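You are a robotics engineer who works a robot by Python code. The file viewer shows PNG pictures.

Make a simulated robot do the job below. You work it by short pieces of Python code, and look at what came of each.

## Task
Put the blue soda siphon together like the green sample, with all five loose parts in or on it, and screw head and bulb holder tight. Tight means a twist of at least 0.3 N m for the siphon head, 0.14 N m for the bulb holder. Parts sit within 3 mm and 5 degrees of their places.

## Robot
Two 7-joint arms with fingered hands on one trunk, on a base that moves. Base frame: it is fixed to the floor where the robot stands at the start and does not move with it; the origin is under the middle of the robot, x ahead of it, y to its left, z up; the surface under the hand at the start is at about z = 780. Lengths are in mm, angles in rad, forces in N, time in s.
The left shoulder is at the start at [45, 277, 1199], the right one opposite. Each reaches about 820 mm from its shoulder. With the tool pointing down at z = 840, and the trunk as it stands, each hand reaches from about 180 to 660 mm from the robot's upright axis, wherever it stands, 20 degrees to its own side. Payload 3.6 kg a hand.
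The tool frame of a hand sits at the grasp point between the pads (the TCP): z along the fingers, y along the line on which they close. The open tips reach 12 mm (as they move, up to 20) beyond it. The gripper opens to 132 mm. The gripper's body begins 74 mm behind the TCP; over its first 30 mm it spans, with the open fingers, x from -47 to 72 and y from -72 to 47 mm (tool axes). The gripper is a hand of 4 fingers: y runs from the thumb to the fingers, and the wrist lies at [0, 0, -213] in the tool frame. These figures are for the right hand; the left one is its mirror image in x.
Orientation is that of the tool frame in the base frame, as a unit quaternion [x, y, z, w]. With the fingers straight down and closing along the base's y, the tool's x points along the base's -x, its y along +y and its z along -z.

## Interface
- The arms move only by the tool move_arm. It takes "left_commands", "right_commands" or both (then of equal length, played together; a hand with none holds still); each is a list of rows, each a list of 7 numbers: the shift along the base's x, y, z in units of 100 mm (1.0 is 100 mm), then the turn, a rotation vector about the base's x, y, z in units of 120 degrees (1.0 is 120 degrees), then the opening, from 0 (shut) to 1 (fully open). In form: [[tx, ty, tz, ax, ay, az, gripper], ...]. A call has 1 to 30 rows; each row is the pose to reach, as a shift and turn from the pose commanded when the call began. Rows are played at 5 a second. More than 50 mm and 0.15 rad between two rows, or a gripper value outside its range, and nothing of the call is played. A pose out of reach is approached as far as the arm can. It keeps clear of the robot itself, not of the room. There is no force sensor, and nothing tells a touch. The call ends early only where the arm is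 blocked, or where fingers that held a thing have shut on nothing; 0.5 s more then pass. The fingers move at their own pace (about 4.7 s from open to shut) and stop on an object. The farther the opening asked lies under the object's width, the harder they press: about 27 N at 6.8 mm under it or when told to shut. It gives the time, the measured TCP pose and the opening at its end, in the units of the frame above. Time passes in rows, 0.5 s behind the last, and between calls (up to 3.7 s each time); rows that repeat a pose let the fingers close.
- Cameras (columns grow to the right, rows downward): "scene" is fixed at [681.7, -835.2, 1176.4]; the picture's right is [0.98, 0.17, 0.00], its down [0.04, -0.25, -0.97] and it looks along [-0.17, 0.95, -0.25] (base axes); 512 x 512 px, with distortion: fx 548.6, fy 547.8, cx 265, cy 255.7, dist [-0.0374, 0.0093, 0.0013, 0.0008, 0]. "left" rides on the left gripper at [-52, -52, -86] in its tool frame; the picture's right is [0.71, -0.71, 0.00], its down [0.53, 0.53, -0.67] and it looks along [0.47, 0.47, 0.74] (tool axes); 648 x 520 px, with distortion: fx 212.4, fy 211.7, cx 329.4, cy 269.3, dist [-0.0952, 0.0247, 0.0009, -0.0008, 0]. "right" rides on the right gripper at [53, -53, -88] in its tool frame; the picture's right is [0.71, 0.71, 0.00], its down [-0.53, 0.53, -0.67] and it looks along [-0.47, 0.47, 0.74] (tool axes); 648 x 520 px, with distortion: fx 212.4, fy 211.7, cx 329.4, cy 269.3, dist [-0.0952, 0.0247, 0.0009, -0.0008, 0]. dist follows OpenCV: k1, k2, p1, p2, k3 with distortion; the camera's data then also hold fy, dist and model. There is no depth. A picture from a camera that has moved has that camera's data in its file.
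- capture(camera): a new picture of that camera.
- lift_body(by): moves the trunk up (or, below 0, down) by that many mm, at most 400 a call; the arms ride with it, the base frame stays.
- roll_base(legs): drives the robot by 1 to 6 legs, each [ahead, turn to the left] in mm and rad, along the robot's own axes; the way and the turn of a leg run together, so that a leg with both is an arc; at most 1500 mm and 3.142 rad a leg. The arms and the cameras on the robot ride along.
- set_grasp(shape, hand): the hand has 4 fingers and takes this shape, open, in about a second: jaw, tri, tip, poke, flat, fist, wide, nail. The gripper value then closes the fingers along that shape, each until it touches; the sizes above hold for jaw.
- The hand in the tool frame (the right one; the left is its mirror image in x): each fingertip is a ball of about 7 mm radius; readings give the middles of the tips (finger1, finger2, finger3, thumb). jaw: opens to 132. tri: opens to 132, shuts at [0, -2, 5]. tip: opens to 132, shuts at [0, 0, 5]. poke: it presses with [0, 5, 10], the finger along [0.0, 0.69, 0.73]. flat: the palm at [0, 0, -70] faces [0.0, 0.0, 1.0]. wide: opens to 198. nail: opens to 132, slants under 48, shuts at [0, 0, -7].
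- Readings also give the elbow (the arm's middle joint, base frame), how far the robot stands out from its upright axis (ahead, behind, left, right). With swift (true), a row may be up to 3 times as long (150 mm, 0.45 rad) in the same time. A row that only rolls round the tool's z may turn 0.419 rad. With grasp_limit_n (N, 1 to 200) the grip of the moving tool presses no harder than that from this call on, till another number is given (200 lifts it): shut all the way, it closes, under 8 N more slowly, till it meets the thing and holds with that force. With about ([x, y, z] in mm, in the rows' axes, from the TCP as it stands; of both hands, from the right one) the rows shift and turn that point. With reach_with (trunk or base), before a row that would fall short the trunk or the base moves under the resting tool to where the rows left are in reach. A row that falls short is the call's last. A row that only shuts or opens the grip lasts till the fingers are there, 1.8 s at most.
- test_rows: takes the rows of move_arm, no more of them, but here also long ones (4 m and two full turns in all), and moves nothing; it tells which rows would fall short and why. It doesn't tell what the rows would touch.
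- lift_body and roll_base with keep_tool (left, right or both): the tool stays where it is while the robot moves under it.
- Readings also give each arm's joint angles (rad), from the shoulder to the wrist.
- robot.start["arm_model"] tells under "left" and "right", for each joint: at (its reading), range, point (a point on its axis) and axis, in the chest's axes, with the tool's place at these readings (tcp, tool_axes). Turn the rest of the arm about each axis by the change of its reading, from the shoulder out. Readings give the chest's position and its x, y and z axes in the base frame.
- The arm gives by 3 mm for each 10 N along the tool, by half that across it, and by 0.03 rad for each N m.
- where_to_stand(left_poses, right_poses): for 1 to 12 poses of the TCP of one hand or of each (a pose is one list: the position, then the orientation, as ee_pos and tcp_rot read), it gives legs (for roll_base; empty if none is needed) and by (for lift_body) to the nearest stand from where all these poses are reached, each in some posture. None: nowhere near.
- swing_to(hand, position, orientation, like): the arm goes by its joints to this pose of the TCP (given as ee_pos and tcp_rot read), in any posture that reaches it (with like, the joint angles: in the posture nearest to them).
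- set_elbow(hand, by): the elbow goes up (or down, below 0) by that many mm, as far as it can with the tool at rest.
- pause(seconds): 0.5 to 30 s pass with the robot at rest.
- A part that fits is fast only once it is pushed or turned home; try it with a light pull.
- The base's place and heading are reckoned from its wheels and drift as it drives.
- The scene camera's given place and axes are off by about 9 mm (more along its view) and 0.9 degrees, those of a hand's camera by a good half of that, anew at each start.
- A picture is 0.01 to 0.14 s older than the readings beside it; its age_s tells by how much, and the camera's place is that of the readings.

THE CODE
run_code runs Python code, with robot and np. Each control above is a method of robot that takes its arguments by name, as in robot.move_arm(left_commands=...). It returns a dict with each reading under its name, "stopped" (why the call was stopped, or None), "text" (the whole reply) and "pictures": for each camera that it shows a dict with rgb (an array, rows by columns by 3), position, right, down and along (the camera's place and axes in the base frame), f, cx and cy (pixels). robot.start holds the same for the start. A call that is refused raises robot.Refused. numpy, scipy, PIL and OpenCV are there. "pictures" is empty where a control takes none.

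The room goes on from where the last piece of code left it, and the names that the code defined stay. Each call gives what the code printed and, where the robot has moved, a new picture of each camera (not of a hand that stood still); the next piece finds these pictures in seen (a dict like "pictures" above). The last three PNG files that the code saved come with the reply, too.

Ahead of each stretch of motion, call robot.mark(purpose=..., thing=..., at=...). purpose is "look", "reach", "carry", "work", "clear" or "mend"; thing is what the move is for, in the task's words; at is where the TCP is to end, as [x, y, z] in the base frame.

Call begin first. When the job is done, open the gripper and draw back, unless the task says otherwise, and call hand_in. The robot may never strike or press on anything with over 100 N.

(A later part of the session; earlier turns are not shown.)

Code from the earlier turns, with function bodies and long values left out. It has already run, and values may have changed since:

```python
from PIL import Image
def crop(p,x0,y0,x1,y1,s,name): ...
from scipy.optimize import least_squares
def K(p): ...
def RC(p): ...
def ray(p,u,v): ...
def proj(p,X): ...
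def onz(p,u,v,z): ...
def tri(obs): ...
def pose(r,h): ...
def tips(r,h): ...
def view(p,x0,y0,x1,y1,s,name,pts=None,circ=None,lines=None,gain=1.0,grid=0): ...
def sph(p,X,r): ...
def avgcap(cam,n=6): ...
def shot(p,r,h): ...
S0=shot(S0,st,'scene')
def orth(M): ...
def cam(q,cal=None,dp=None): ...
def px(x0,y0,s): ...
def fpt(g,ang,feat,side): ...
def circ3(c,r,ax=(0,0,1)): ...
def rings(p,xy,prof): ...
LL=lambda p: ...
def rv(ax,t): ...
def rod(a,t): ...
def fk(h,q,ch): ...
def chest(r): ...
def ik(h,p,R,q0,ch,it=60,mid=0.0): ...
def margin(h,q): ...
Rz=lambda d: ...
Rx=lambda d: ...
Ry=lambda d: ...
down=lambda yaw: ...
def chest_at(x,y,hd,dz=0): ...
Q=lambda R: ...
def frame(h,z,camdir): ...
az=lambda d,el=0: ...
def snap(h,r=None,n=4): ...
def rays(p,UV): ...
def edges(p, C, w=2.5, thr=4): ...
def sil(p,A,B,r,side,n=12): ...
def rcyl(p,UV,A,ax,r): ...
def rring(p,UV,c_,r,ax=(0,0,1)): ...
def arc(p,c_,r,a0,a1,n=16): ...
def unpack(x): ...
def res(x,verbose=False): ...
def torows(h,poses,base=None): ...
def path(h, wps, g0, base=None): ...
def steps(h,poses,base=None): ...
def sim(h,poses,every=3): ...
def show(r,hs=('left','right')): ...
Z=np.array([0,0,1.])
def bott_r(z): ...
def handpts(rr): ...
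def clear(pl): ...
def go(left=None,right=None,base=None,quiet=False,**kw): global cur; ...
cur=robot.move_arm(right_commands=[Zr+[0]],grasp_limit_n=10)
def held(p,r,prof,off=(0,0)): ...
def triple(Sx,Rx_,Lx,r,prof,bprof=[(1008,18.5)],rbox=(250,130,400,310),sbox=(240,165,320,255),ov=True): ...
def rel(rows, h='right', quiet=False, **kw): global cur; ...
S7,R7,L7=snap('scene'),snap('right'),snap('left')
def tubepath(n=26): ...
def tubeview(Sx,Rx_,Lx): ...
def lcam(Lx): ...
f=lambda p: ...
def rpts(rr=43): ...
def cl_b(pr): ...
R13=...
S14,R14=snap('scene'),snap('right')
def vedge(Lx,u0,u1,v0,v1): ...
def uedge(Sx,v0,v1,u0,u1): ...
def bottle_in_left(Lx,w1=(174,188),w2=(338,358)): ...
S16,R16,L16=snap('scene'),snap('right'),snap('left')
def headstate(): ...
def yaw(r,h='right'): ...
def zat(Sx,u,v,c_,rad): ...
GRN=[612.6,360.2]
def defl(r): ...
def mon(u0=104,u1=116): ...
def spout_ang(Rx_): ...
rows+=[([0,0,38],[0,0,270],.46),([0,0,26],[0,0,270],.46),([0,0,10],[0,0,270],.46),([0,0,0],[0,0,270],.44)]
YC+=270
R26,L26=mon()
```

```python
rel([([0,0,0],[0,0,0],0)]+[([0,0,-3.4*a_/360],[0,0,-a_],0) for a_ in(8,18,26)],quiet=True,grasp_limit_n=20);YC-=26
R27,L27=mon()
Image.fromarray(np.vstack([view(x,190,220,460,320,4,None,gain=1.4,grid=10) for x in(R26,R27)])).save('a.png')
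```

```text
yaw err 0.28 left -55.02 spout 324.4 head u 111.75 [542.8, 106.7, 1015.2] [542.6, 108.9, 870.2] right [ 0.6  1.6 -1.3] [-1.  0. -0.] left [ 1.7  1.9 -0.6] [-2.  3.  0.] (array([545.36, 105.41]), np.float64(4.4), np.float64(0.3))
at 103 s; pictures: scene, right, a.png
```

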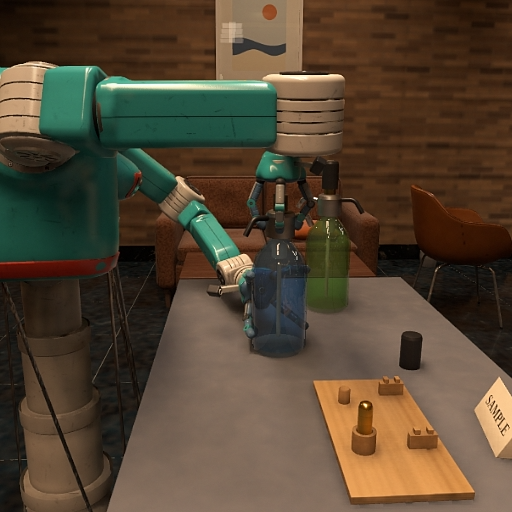

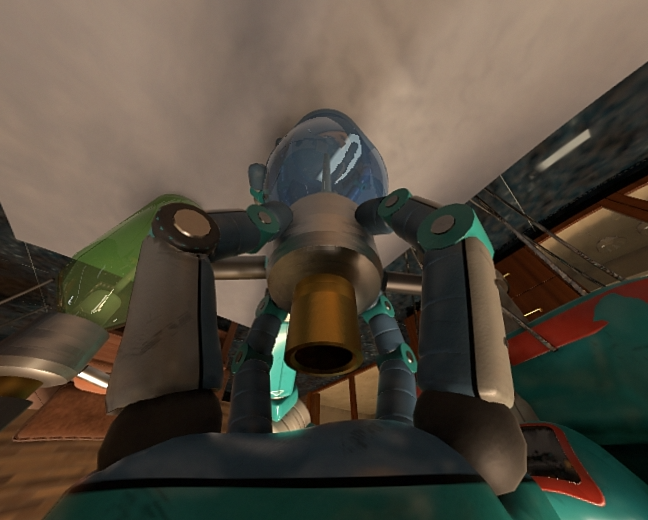

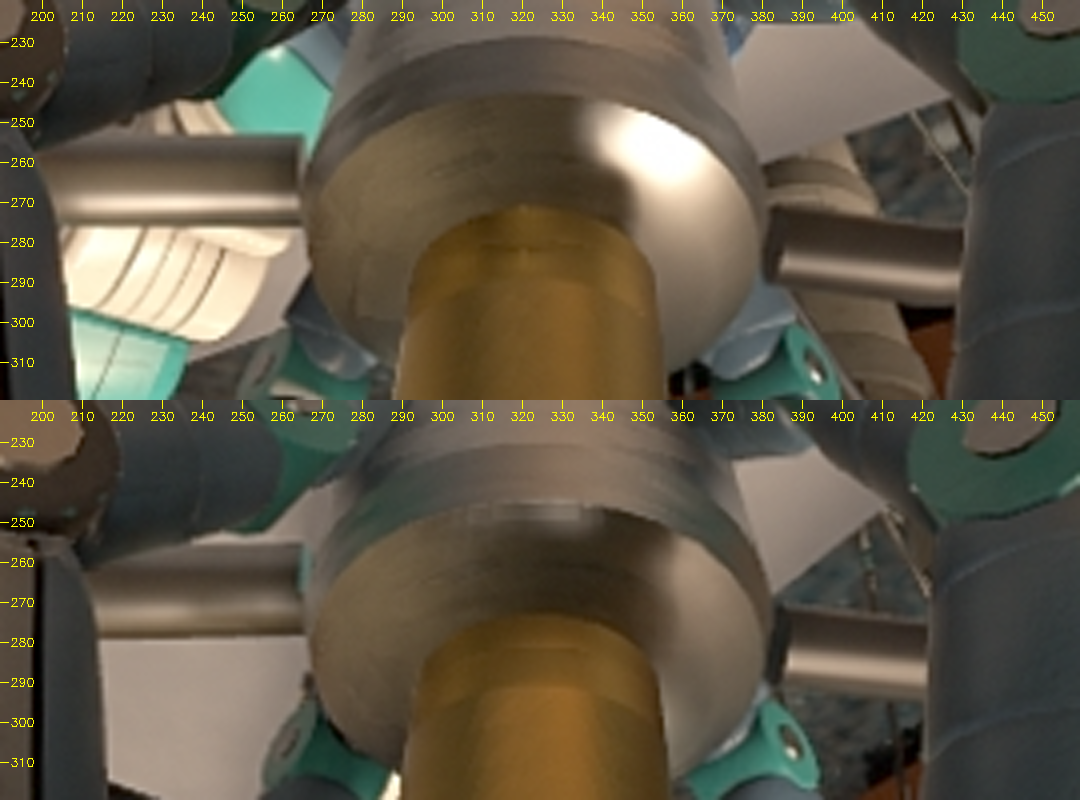

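```python
def tstep(A=24):
    global YC,Rp,R27,L27
    Rp=R27
    rel([([0,0,-3.4*a_/360],[0,0,-a_],0) for a_ in(A/3,A*.7,A)],quiet=True);YC-=A
    R27,L27=mon();print(cur['stopped'],cur['right_fingertips'],cur['left_fingertips'],'collar',uedge(L27,268,276,115,121))
    Image.fromarray(np.vstack([view(x,190,220,460,320,4,None,gain=1.4,grid=10) for x in(Rp,R27)])).save('a.png')
tstep()
```

```text
yaw err -0.09 left -55.02 spout 332.65 head u 112.45 [542.9, 106.5, 1015.0] [542.6, 108.8, 870.2] right [ 0.2  2.  -0.8] [ 2.  2. -0.] left [ 1.5  1.9 -0.9] [-3.  4.  1.] (array([545.33, 105.3 ]), np.float64(4.4), np.float64(0.2))
None [[29.3, -0.9, 5.0], [-0.5, 28.6, 5.2], [-27.9, 0.5, 4.8], [-0.2, -28.9, 4.4]] [[-76.7, 0.0, 2.2], [0.1, 75.5, 3.4], [76.0, 0.0, 3.4], [0.1, -76.9, 2.9]] collar 117.9
at 104 s; pictures: scene, right, a.png
```

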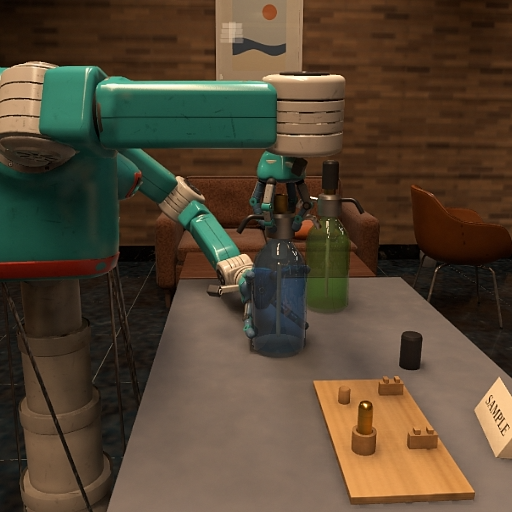

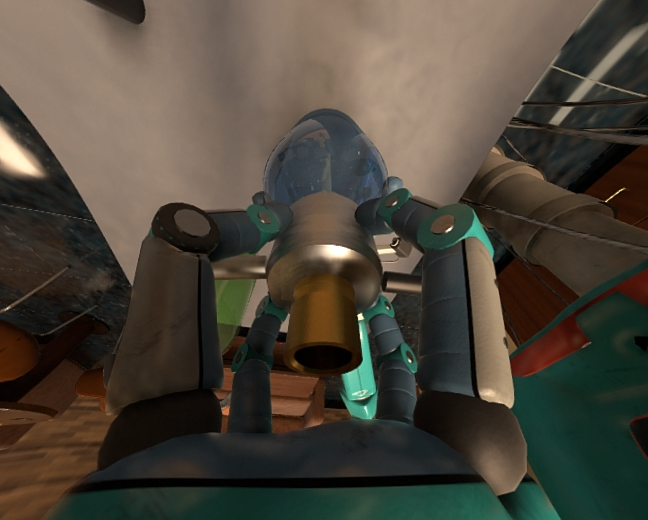

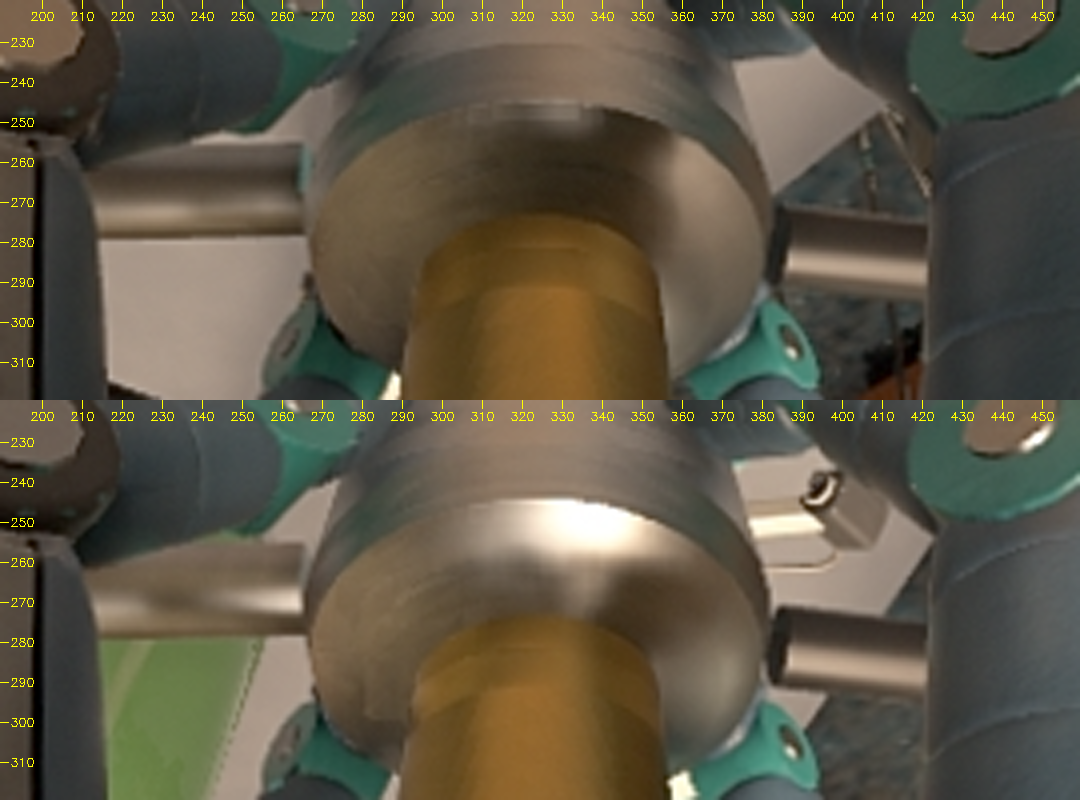

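```python
for i in range(4):
    tstep(26);lv=vedge(R27,392,410,255,277);print('lever',lv)
    if cur['stopped'] or abs(lv-272.7)>2 or (yaw(cur)-YC+180)%360-180>.6: break
```

```text
yaw err 0.44 left -55.08 spout 304.0 head u 104.05 [543.0, 106.4, 1014.8] [542.6, 108.8, 870.2] right [ 0.3  2.  -0.8] [0. 1. 2.] left [ 1.1  1.3 -0.8] [-2.  1. -1.] (array([545.38, 105.3 ]), np.float64(4.5), np.float64(0.3))
None [[29.3, -0.9, 5.0], [-0.5, 28.6, 5.2], [-27.9, 0.5, 4.8], [-0.2, -28.9, 4.4]] [[-76.7, 0.0, 2.2], [0.1, 75.5, 3.4], [76.0, 0.0, 3.4], [0.1, -76.9, 2.9]] collar 118.05
lever 272.4
yaw err -0.01 left -55.13 spout 284.85 head u 104.05 [544.5, 105.7, 1014.4] [542.5, 108.7, 870.2] right [ 1.3 -0.2 -1.5] [-2.  1. -1.] left [ 0.7 -0.  -0.8] [-0.  1.  0.] (array([545.35, 105.24]), np.float64(4.5), np.float64(0.4))
None [[29.3, -0.9, 5.0], [0.2, 29.0, 4.2], [-27.9, 0.5, 4.8], [-0.2, -28.9, 4.4]] [[-76.7, 0.0, 2.2], [0.1, 76.5, 2.6], [76.0, 0.0, 3.4], [0.1, -76.9, 2.9]] collar 117.7
lever 272.6
yaw err 0.31 left -55.31 spout 341.6 head u 104.05 [544.4, 105.3, 1014.3] [542.5, 108.7, 870.3] right [ 1.1  0.  -1.5] [-2.  0.  0.] left [ 0.4 -0.3 -0.4] [ 0. -2. -2.] (array([545.34, 105.2 ]), np.float64(4.5), np.float64(0.3))
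None [[29.3, -0.9, 5.0], [0.3, 29.1, 4.4], [-29.3, -0.5, 4.3], [-0.2, -28.9, 4.4]] [[-76.7, 0.0, 2.2], [0.4, 76.2, 3.0], [76.0, 0.0, 3.4], [0.1, -76.9, 2.9]] collar 117.85
lever 272.5
yaw err 1.47 left -56.1 spout 268.8 head u 104.05 [543.3, 104.8, 1013.4] [541.4, 108.4, 870.4] right [ 1.2 -0.2 -1.8] [ 1. -1.  0.] left [-0.  -0.9 -0.9] [-1.  2. -2.] (array([543.8, 104.5]), np.float64(4.6), np.float64(-0.3))
None [[29.3, -0.9, 5.0], [0.6, 29.0, 3.6], [-28.3, 0.5, 4.8], [-0.2, -28.9, 4.4]] [[-76.7, 0.0, 2.2], [0.4, 76.2, 3.0], [75.7, 0.2, 2.8], [0.1, -76.9, 2.9]] collar 117.65
lever 269.7
at 108 s; pictures: scene, right, a.png
```

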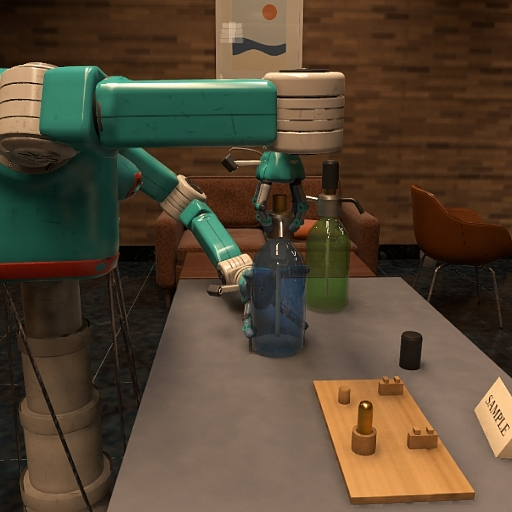

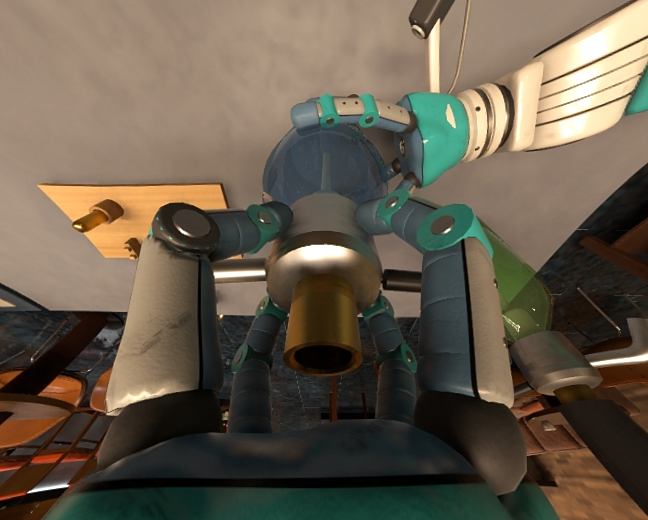

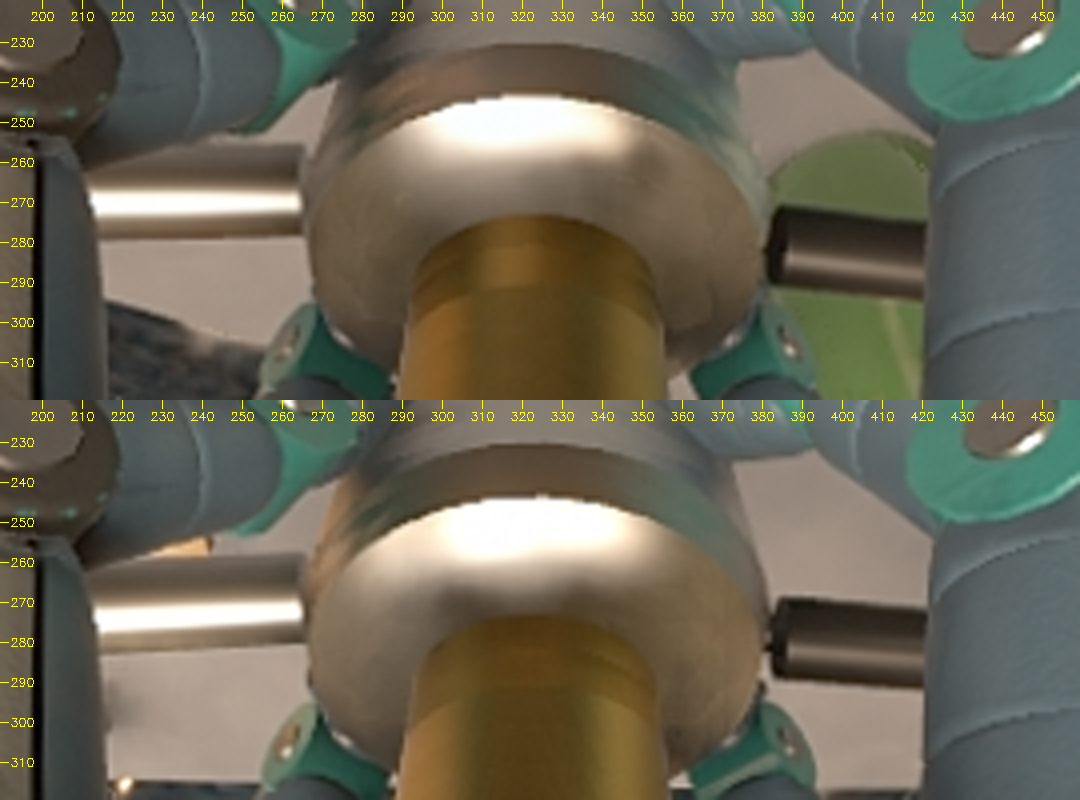

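```python
obs=[]
for q in(S0,L7,L16,R13):
    p=cam(q)
    for sd in(1,-1):
        UV=edges(p,sil(p,[701.5,-210,826],[701.5,-210,845],9,sd,8),2.5)
        if len(UV):obs.append((p,UV))
s=least_squares(lambda x:np.concatenate([rcyl(p,UV,[x[0],x[1],835],[0,0,1],x[2]) for p,UV in obs]),[701.5,-210,9],loss='soft_l1',f_scale=.4);print(s.x,[np.median(rcyl(p,UV,[*s.x[:2],835],[0,0,1],s.x[2])).round(2) for p,UV in obs])
BULB=np.r_[s.x[:2],0]
f=lambda p:rings(p,BULB,[(791,15.5),(817,15.5),(817,9)])+[sph(p,BULB+847*Z,9)]
i1=view(cam(S0),335,390,395,465,10,None,lines=f(cam(S0)),gain=1.3);i2=view(cam(L7),325,80,385,155,10,None,lines=f(cam(L7)),gain=1.5)
Image.fromarray(np.hstack([i1,i2])).save('a.png')
view(cam(R14),0,240,140,400,6,'b.png',lines=f(cam(R14)),gain=1.2)
```

```text
[ 701.9  -209.      8.84] [np.float64(-0.16), np.float64(0.1), np.float64(-0.97), np.float64(0.75), np.float64(-0.15), np.float64(-0.56), np.float64(0.15), np.float64(0.94)]
at 108 s; pictures: a.png, b.png
```

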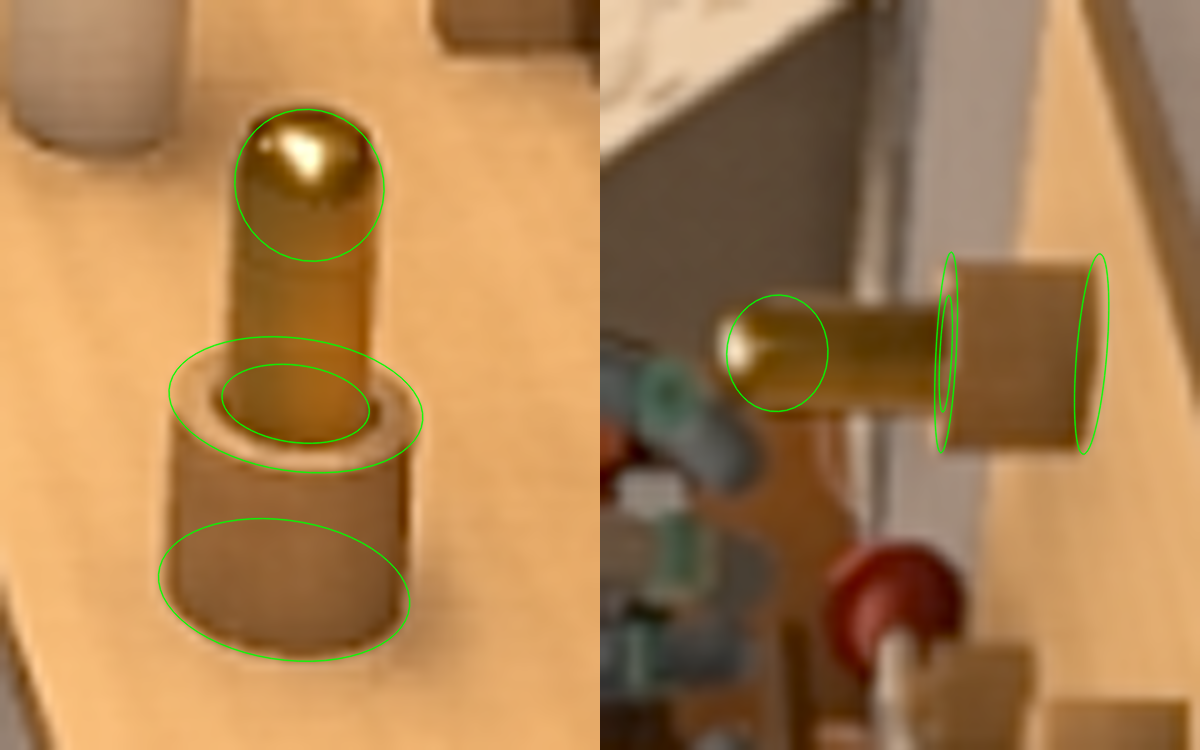

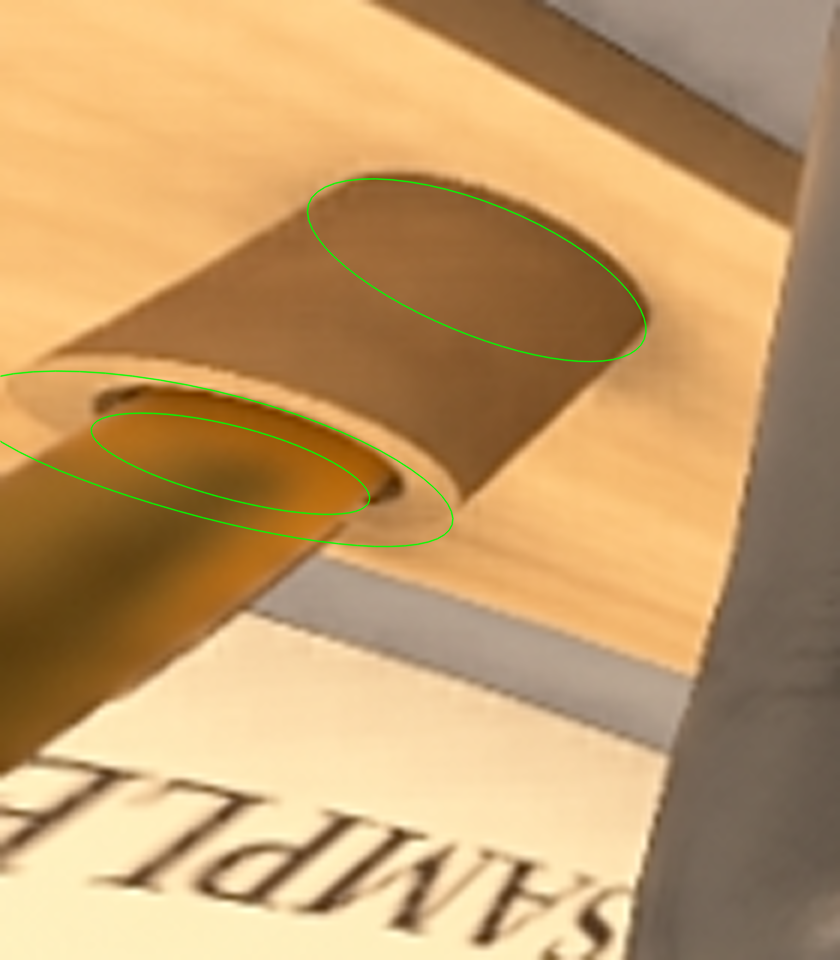

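```python
robot.mark(purpose='clear',thing='siphon head',at=[543,106,1090])
rel([([0,0,.5],[0,0,0],.45),([0,0,12],[0,0,0],.46),([0,0,35],[0,0,0],.46),([0,0,62],[0,0,4],.44),([0,0,78],[0,0,10],.42)])
S28,R28,L28=snap('scene'),snap('right'),snap('left');r28=cur
robot.mark(purpose='reach',thing='bulb',at=[702,-209,840])
pr=path('right',[(5,np.array([610,-10,1075]),down(8),.38),(11,BULB+[-10,20,930],down(40),.3),(15,BULB+868*Z,down(45),.28)],.42)
print(steps('right',pr));go(right=pr)
S29,R29=snap('scene'),snap('right')
view(cam(R29),250,160,400,310,6,'b.png',lines=f(cam(R29)),gain=1.2)
BOT=np.array([543.3,105.6,0])
view(cam(R28),250,130,400,290,6,'a.png',lines=rings(cam(R28),BOT,[(1063.6,12.5),(990,25.3)]),gain=1.3)
view(cam(S28),240,150,372,250,9,'c.png',lines=rings(cam(S28),BOT,[(1063.6,12.5),(990,25.3)])+rings(cam(S28),GRN,[(990,25.3)]),gain=1.8)
```

```text
t 110.4 stopped None chest [149.5, 18.2, 1177.9]
right [ 544.1  107.4 1091.6] z [   -0.    -2. -1000.] w 54.0 tips [[33.7, -0.2, 4.9], [0.4, 33.8, 5.0], [-34.7, 0.1, 4.9], [0.1, -34.2, 4.7]] q [1.634, 0.716, -1.1, 1.81, 1.775, -1.738, 0.686] elbow [608.9, -167.3, 1253.7]
["right joints allow a turn about the tool's z of: [2.967, -3.665]"]
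left [542.9, 108.4, 869.9] 141.0
(np.float64(49.499778128490256), 0.09990322354966104)
t 113.9 stopped None chest [149.3, 18.2, 1178.3]
right [ 701.3 -209.7  869.1] z [    2.     5. -1000.] w 37.3 tips [[26.5, 0.2, 4.6], [0.0, 25.3, 5.0], [-25.2, -0.4, 5.5], [-0.3, -25.0, 5.8]] q [0.824, 1.431, -1.075, 1.822, 1.477, -1.264, -1.328] elbow [531.8, -427.7, 1174.0]
["right joints allow a turn about the tool's z of: [4.363, -1.571]"]
at 114 s; pictures: scene, right, b.png, a.png, c.png
```

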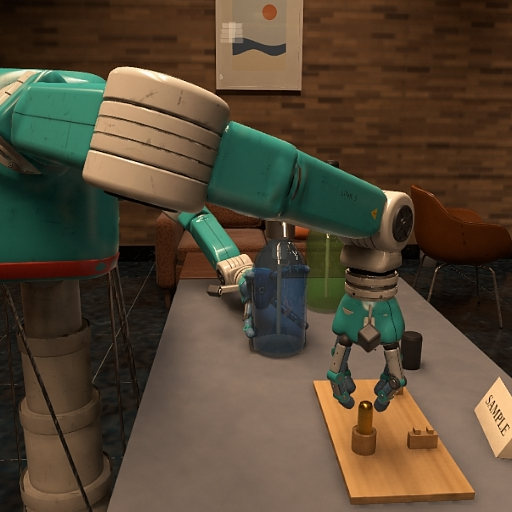

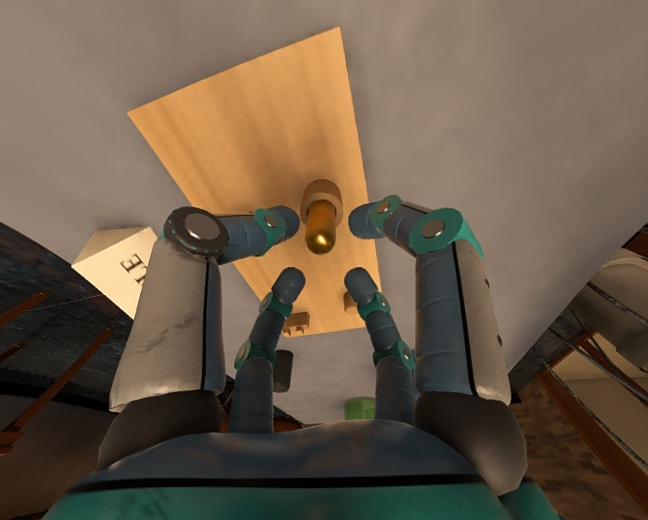

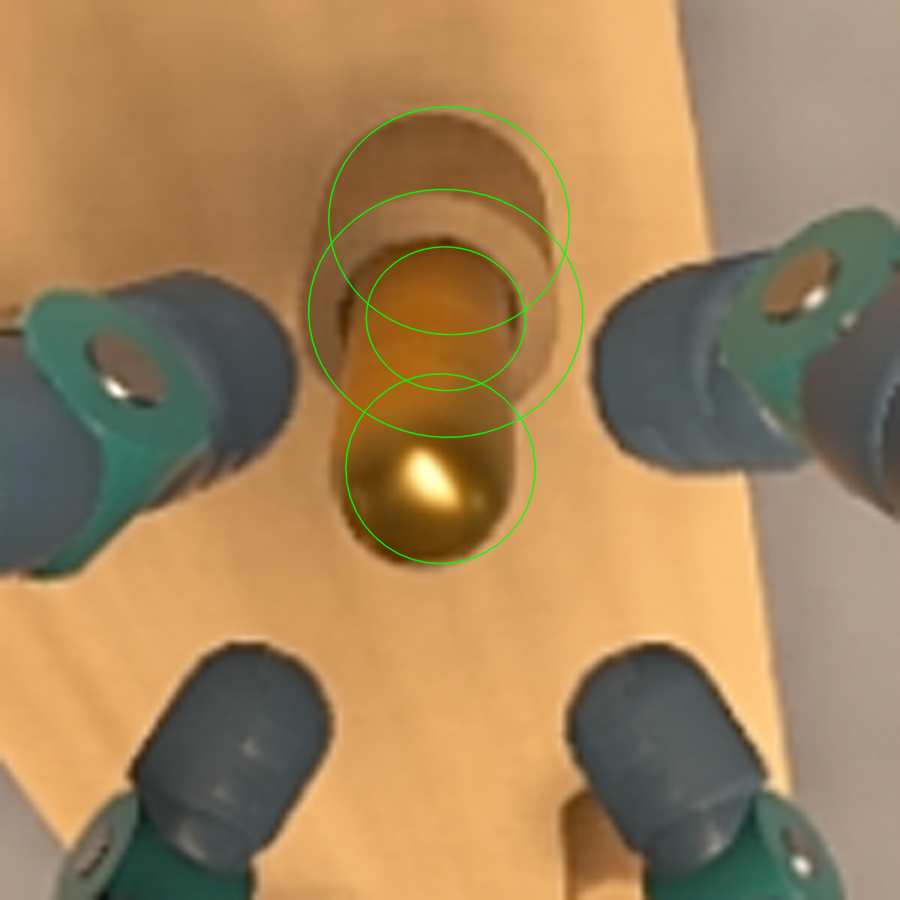

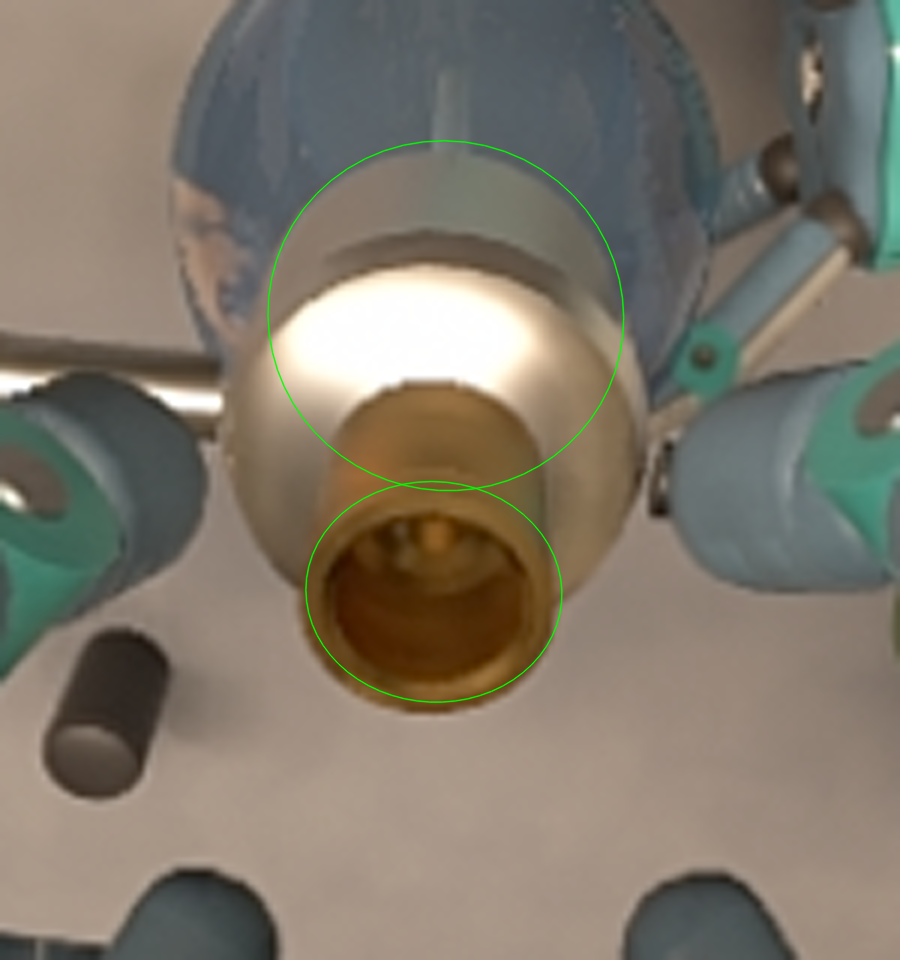

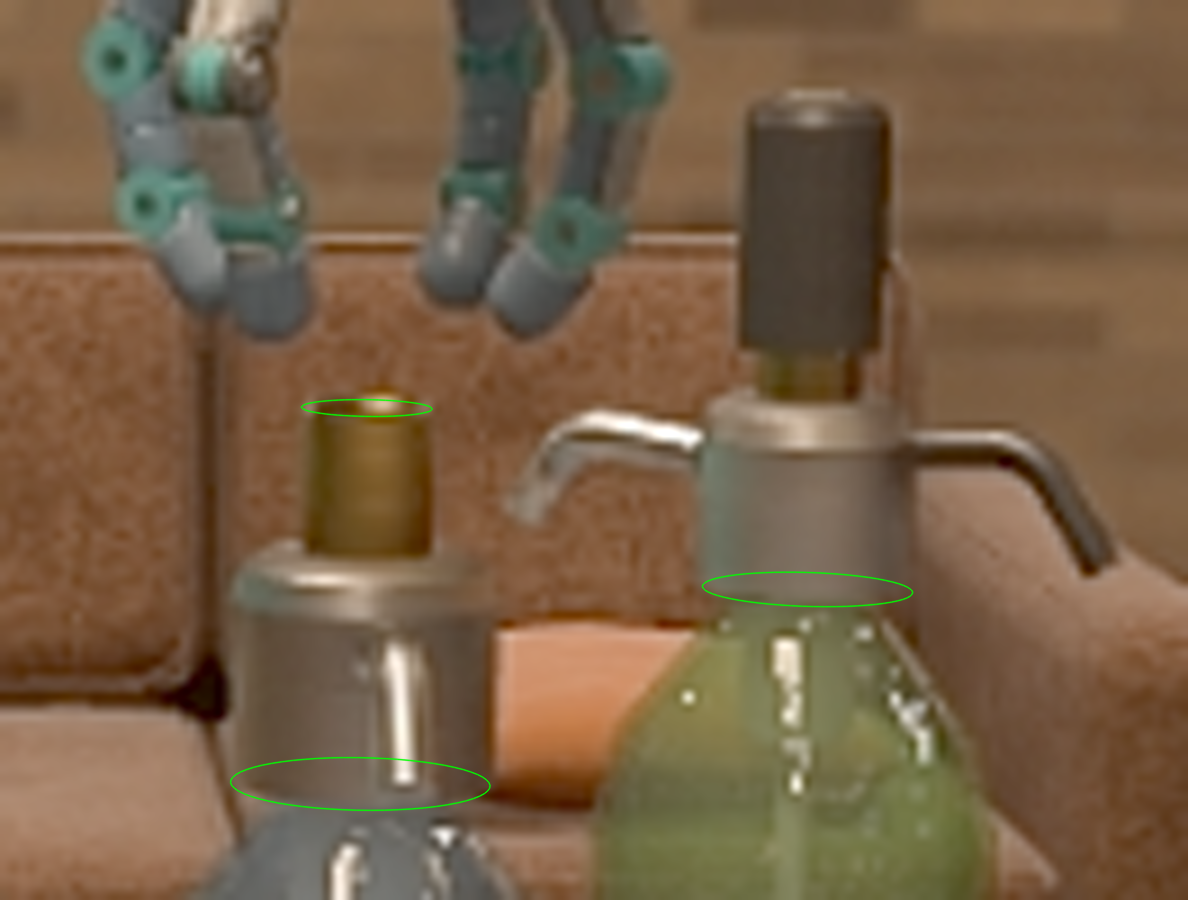

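```python
BULB=np.array([703.3,-209,0]);BOT=np.array([544.2,105.5,0])
go(right=path('right',[(4,BULB+839*Z,down(45),.22),(5,BULB+839*Z,down(45),.2)],.28))
rel([([0,0,0],[0,0,0],0)],grasp_limit_n=12)
R30=snap('right');view(cam(R30),250,180,400,330,5,'b.png',lines=f(cam(R30)),gain=1.2)
```

```text
t 115.7 stopped None chest [149.3, 18.0, 1178.3]
right [ 701.1 -209.4  838.7] z [    1.    -2. -1000.] w 25.4 tips [[20.0, 0.1, 5.4], [0.4, 19.3, 5.4], [-19.6, 0.0, 5.4], [-0.3, -20.2, 6.8]] q [0.792, 1.377, -1.1, 1.775, 1.424, -1.229, -1.335] elbow [537.3, -423.6, 1155.7]
["right joints allow a turn about the tool's z of: [4.363, -1.571]"]
t 117.2 stopped None chest [148.9, 18.4, 1177.8]
right [ 701.2 -209.3  838.7] z [    1.    -2. -1000.] w 10.0 tips [[13.1, -0.5, 4.8], [-0.4, 13.8, 5.4], [-13.2, -0.5, 5.6], [-0.3, -12.7, 6.0]] q [0.792, 1.377, -1.1, 1.775, 1.422, -1.227, -1.335] elbow [537.3, -423.6, 1155.7]
["right joints allow a turn about the tool's z of: [4.363, -1.571]"]
left [541.7, 108.7, 869.8] 138.8
at 117 s; pictures: scene, right, b.png
```

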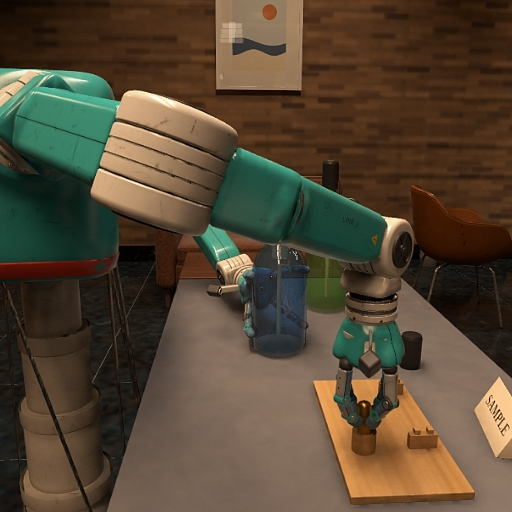

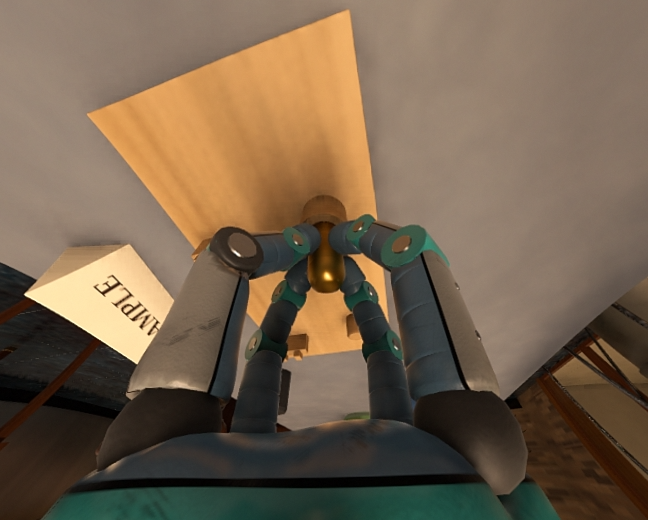

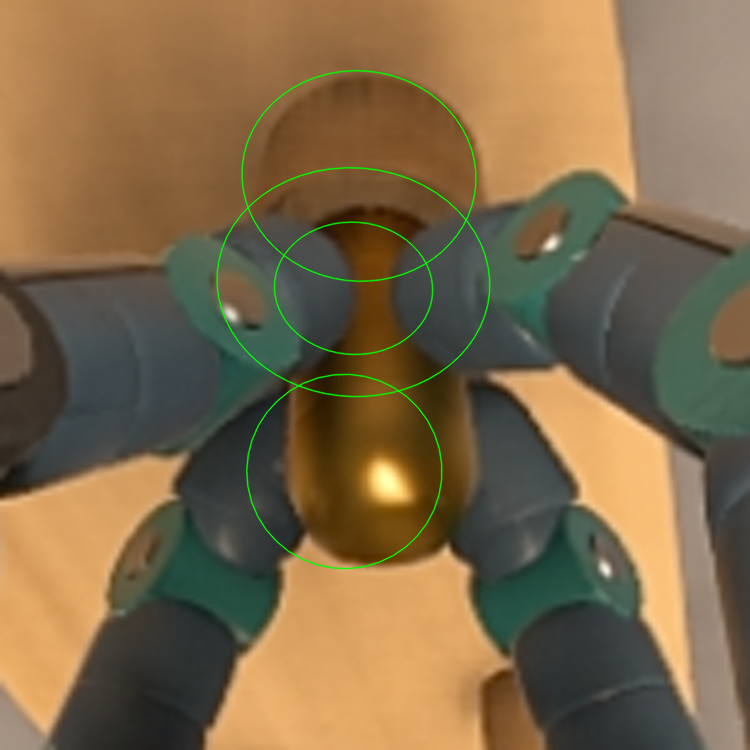

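```python
robot.mark(purpose='carry',thing='bulb',at=[544,106,1085])
p0=pose(cur,'right')[0]
pr=path('right',[(4,p0+[0,0,42],down(45),0),(10,np.array([655,-125,1060]),down(45),0),(15,np.array([572,55,1137]),down(45),0),(18,BOT+1128*Z,down(45),0),(20,BOT+1116*Z,down(45),0)],0)
print(steps('right',pr));go(right=pr)
S31,R31,L31=snap('scene',n=8),snap('right'),snap('left');r31=cur
triple(S31,R31,L31,r31,[(-8,8.8),(28,8.8),(47,4)],bprof=[(1064,12.5),(1064,9.5)],rbox=(260,170,390,310),sbox=(245,140,315,220))
```

```text
(np.float64(50.427519198516094), 0.0009238099056986012)
Traceback (most recent call last):
  File "code57", line 4, in <module>
    print(steps('right',pr));go(right=pr)
                             ~~^^^^^^^^^^
  File "code14", line 6, in go
    cur=robot.move_arm(**A,**kw)
Refused: row 13 steps farther than a row can; nothing moved
at 117 s; pictures: scene
```

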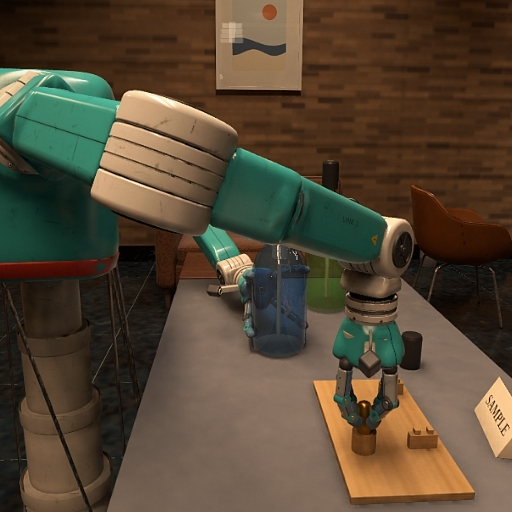

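```python
pr=path('right',[(4,p0+[0,0,42],down(45),0),(11,np.array([655,-125,1060]),down(45),0),(17,np.array([572,55,1137]),down(45),0),(20,BOT+1128*Z,down(45),0),(22,BOT+1116*Z,down(45),0)],0)
print(steps('right',pr));go(right=pr)
S31,R31,L31=snap('scene',n=8),snap('right'),snap('left');r31=cur
triple(S31,R31,L31,r31,[(-8,8.8),(28,8.8),(47,4)],bprof=[(1064,12.5),(1064,9.5)],rbox=(260,170,390,310),sbox=(245,140,315,220))
```

```text
(np.float64(41.12986223662386), 0.0009238099056986012)
t 122.1 stopped None chest [149.1, 18.3, 1177.6]
right [ 546.   103.9 1117.1] z [   -1.     2. -1000.] w 9.9 tips [[13.1, -0.5, 4.8], [-0.4, 13.8, 5.4], [-13.2, -0.5, 5.6], [-0.3, -12.7, 6.0]] q [1.719, 0.75, -1.143, 1.785, 1.852, -1.714, -0.48] elbow [600.8, -177.7, 1281.2]
["right joints allow a turn about the tool's z of: [4.189, -2.443]"]
at 122 s; pictures: scene, right, a.png, b.png, c.png
```

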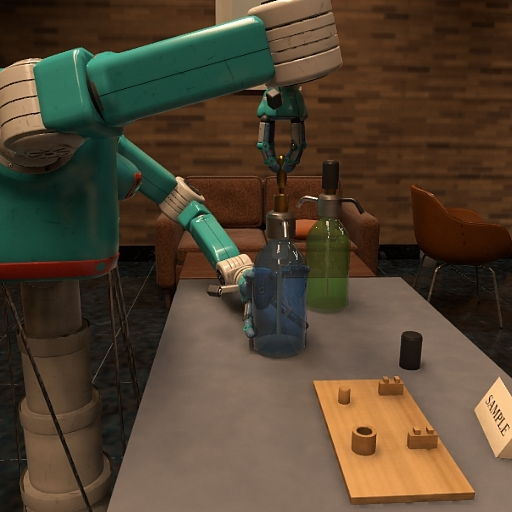

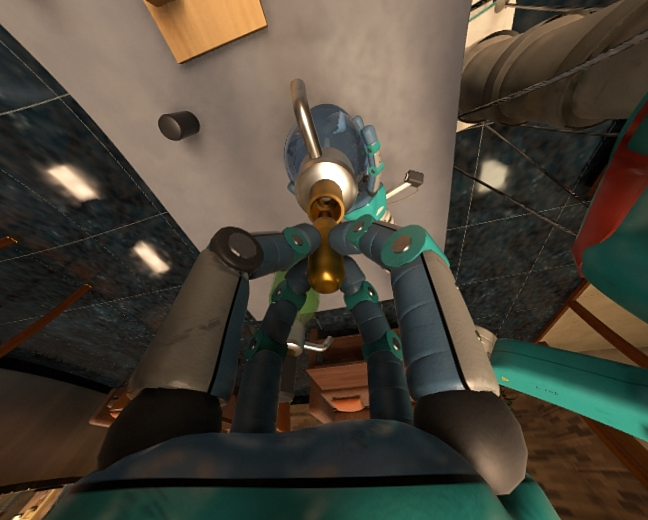

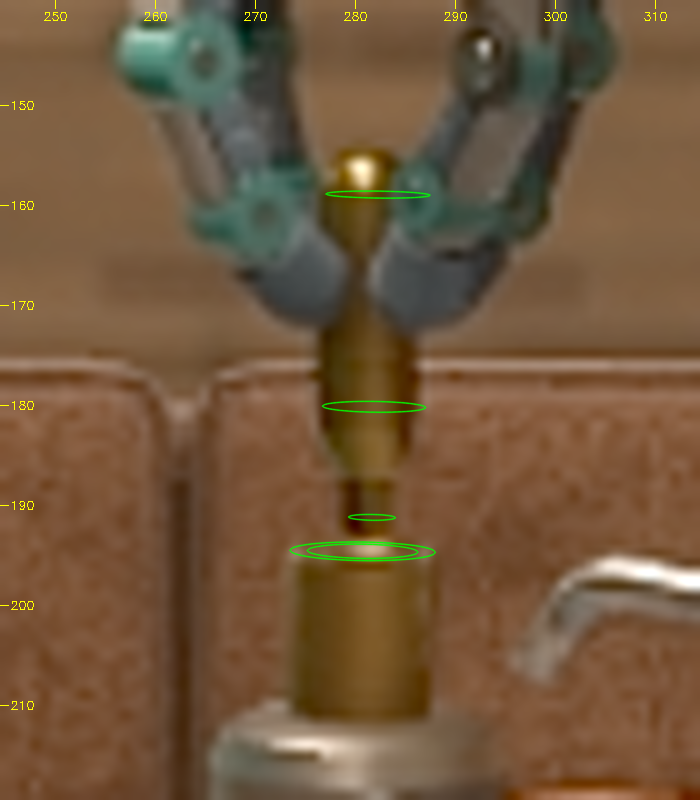

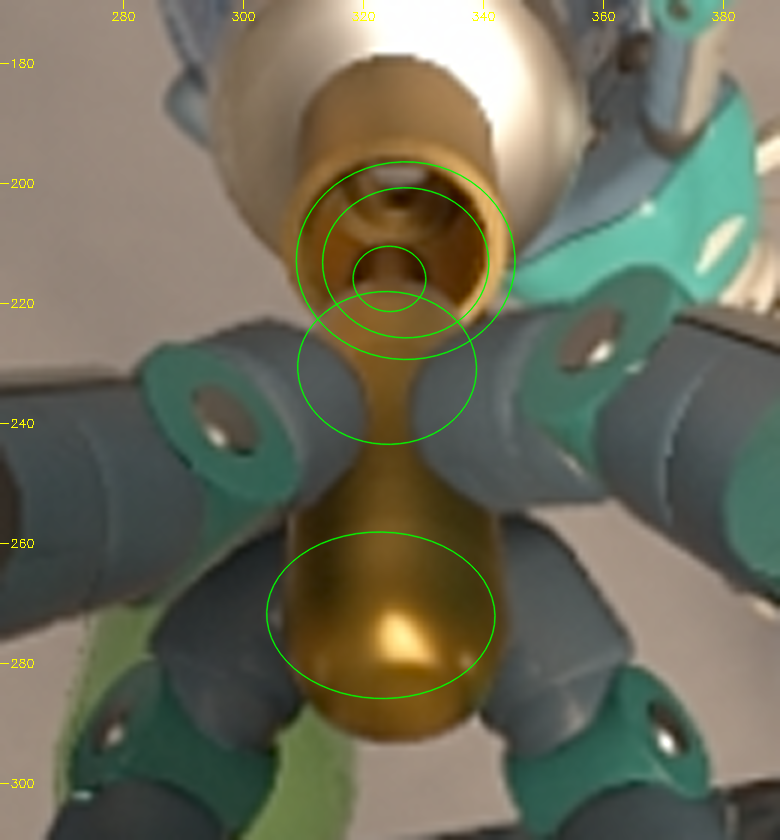

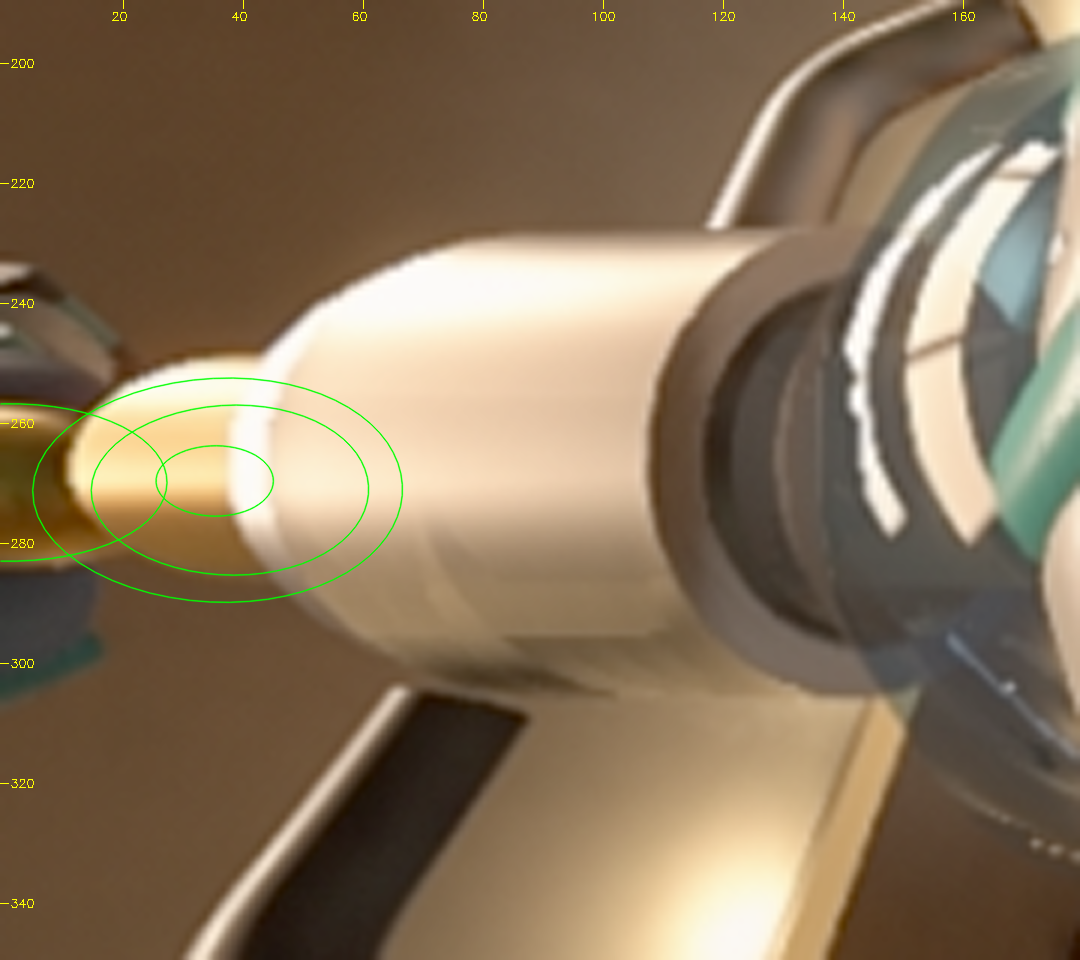

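```python
print(bottle_in_left(L31,(176,190),(340,360)))
rel([([.4,-2.1,z],[0,1.3,0],0) for z in(0,-4,-9,-14,-19,-23,-26)])
S32,R32,L32=snap('scene',n=6),snap('right'),snap('left');r32=cur
BOT=np.array([545.0,103.0,0])
triple(S32,R32,L32,r32,[(-8,8.8)],bprof=[(1064,12.5)],rbox=(260,170,390,310),sbox=(245,140,315,220))
```

```text
(array([546.65, 102.57]), np.float64(7.4), np.float64(0.4))
t 124.0 stopped None chest [149.1, 18.4, 1177.6]
right [ 546.4  102.9 1091.9] z [  -17.    -1. -1000.] w 9.9 tips [[13.1, -0.5, 4.8], [-0.4, 13.8, 5.4], [-13.2, -0.5, 5.6], [-0.3, -12.7, 6.0]] q [1.669, 0.75, -1.161, 1.808, 1.82, -1.681, -0.48] elbow [607.9, -174.6, 1264.7]
["right joints allow a turn about the tool's z of: [4.189, -2.443]"]
left [542.2, 108.3, 869.8] 139.2
at 124 s; pictures: scene, right, a.png, b.png, c.png
```

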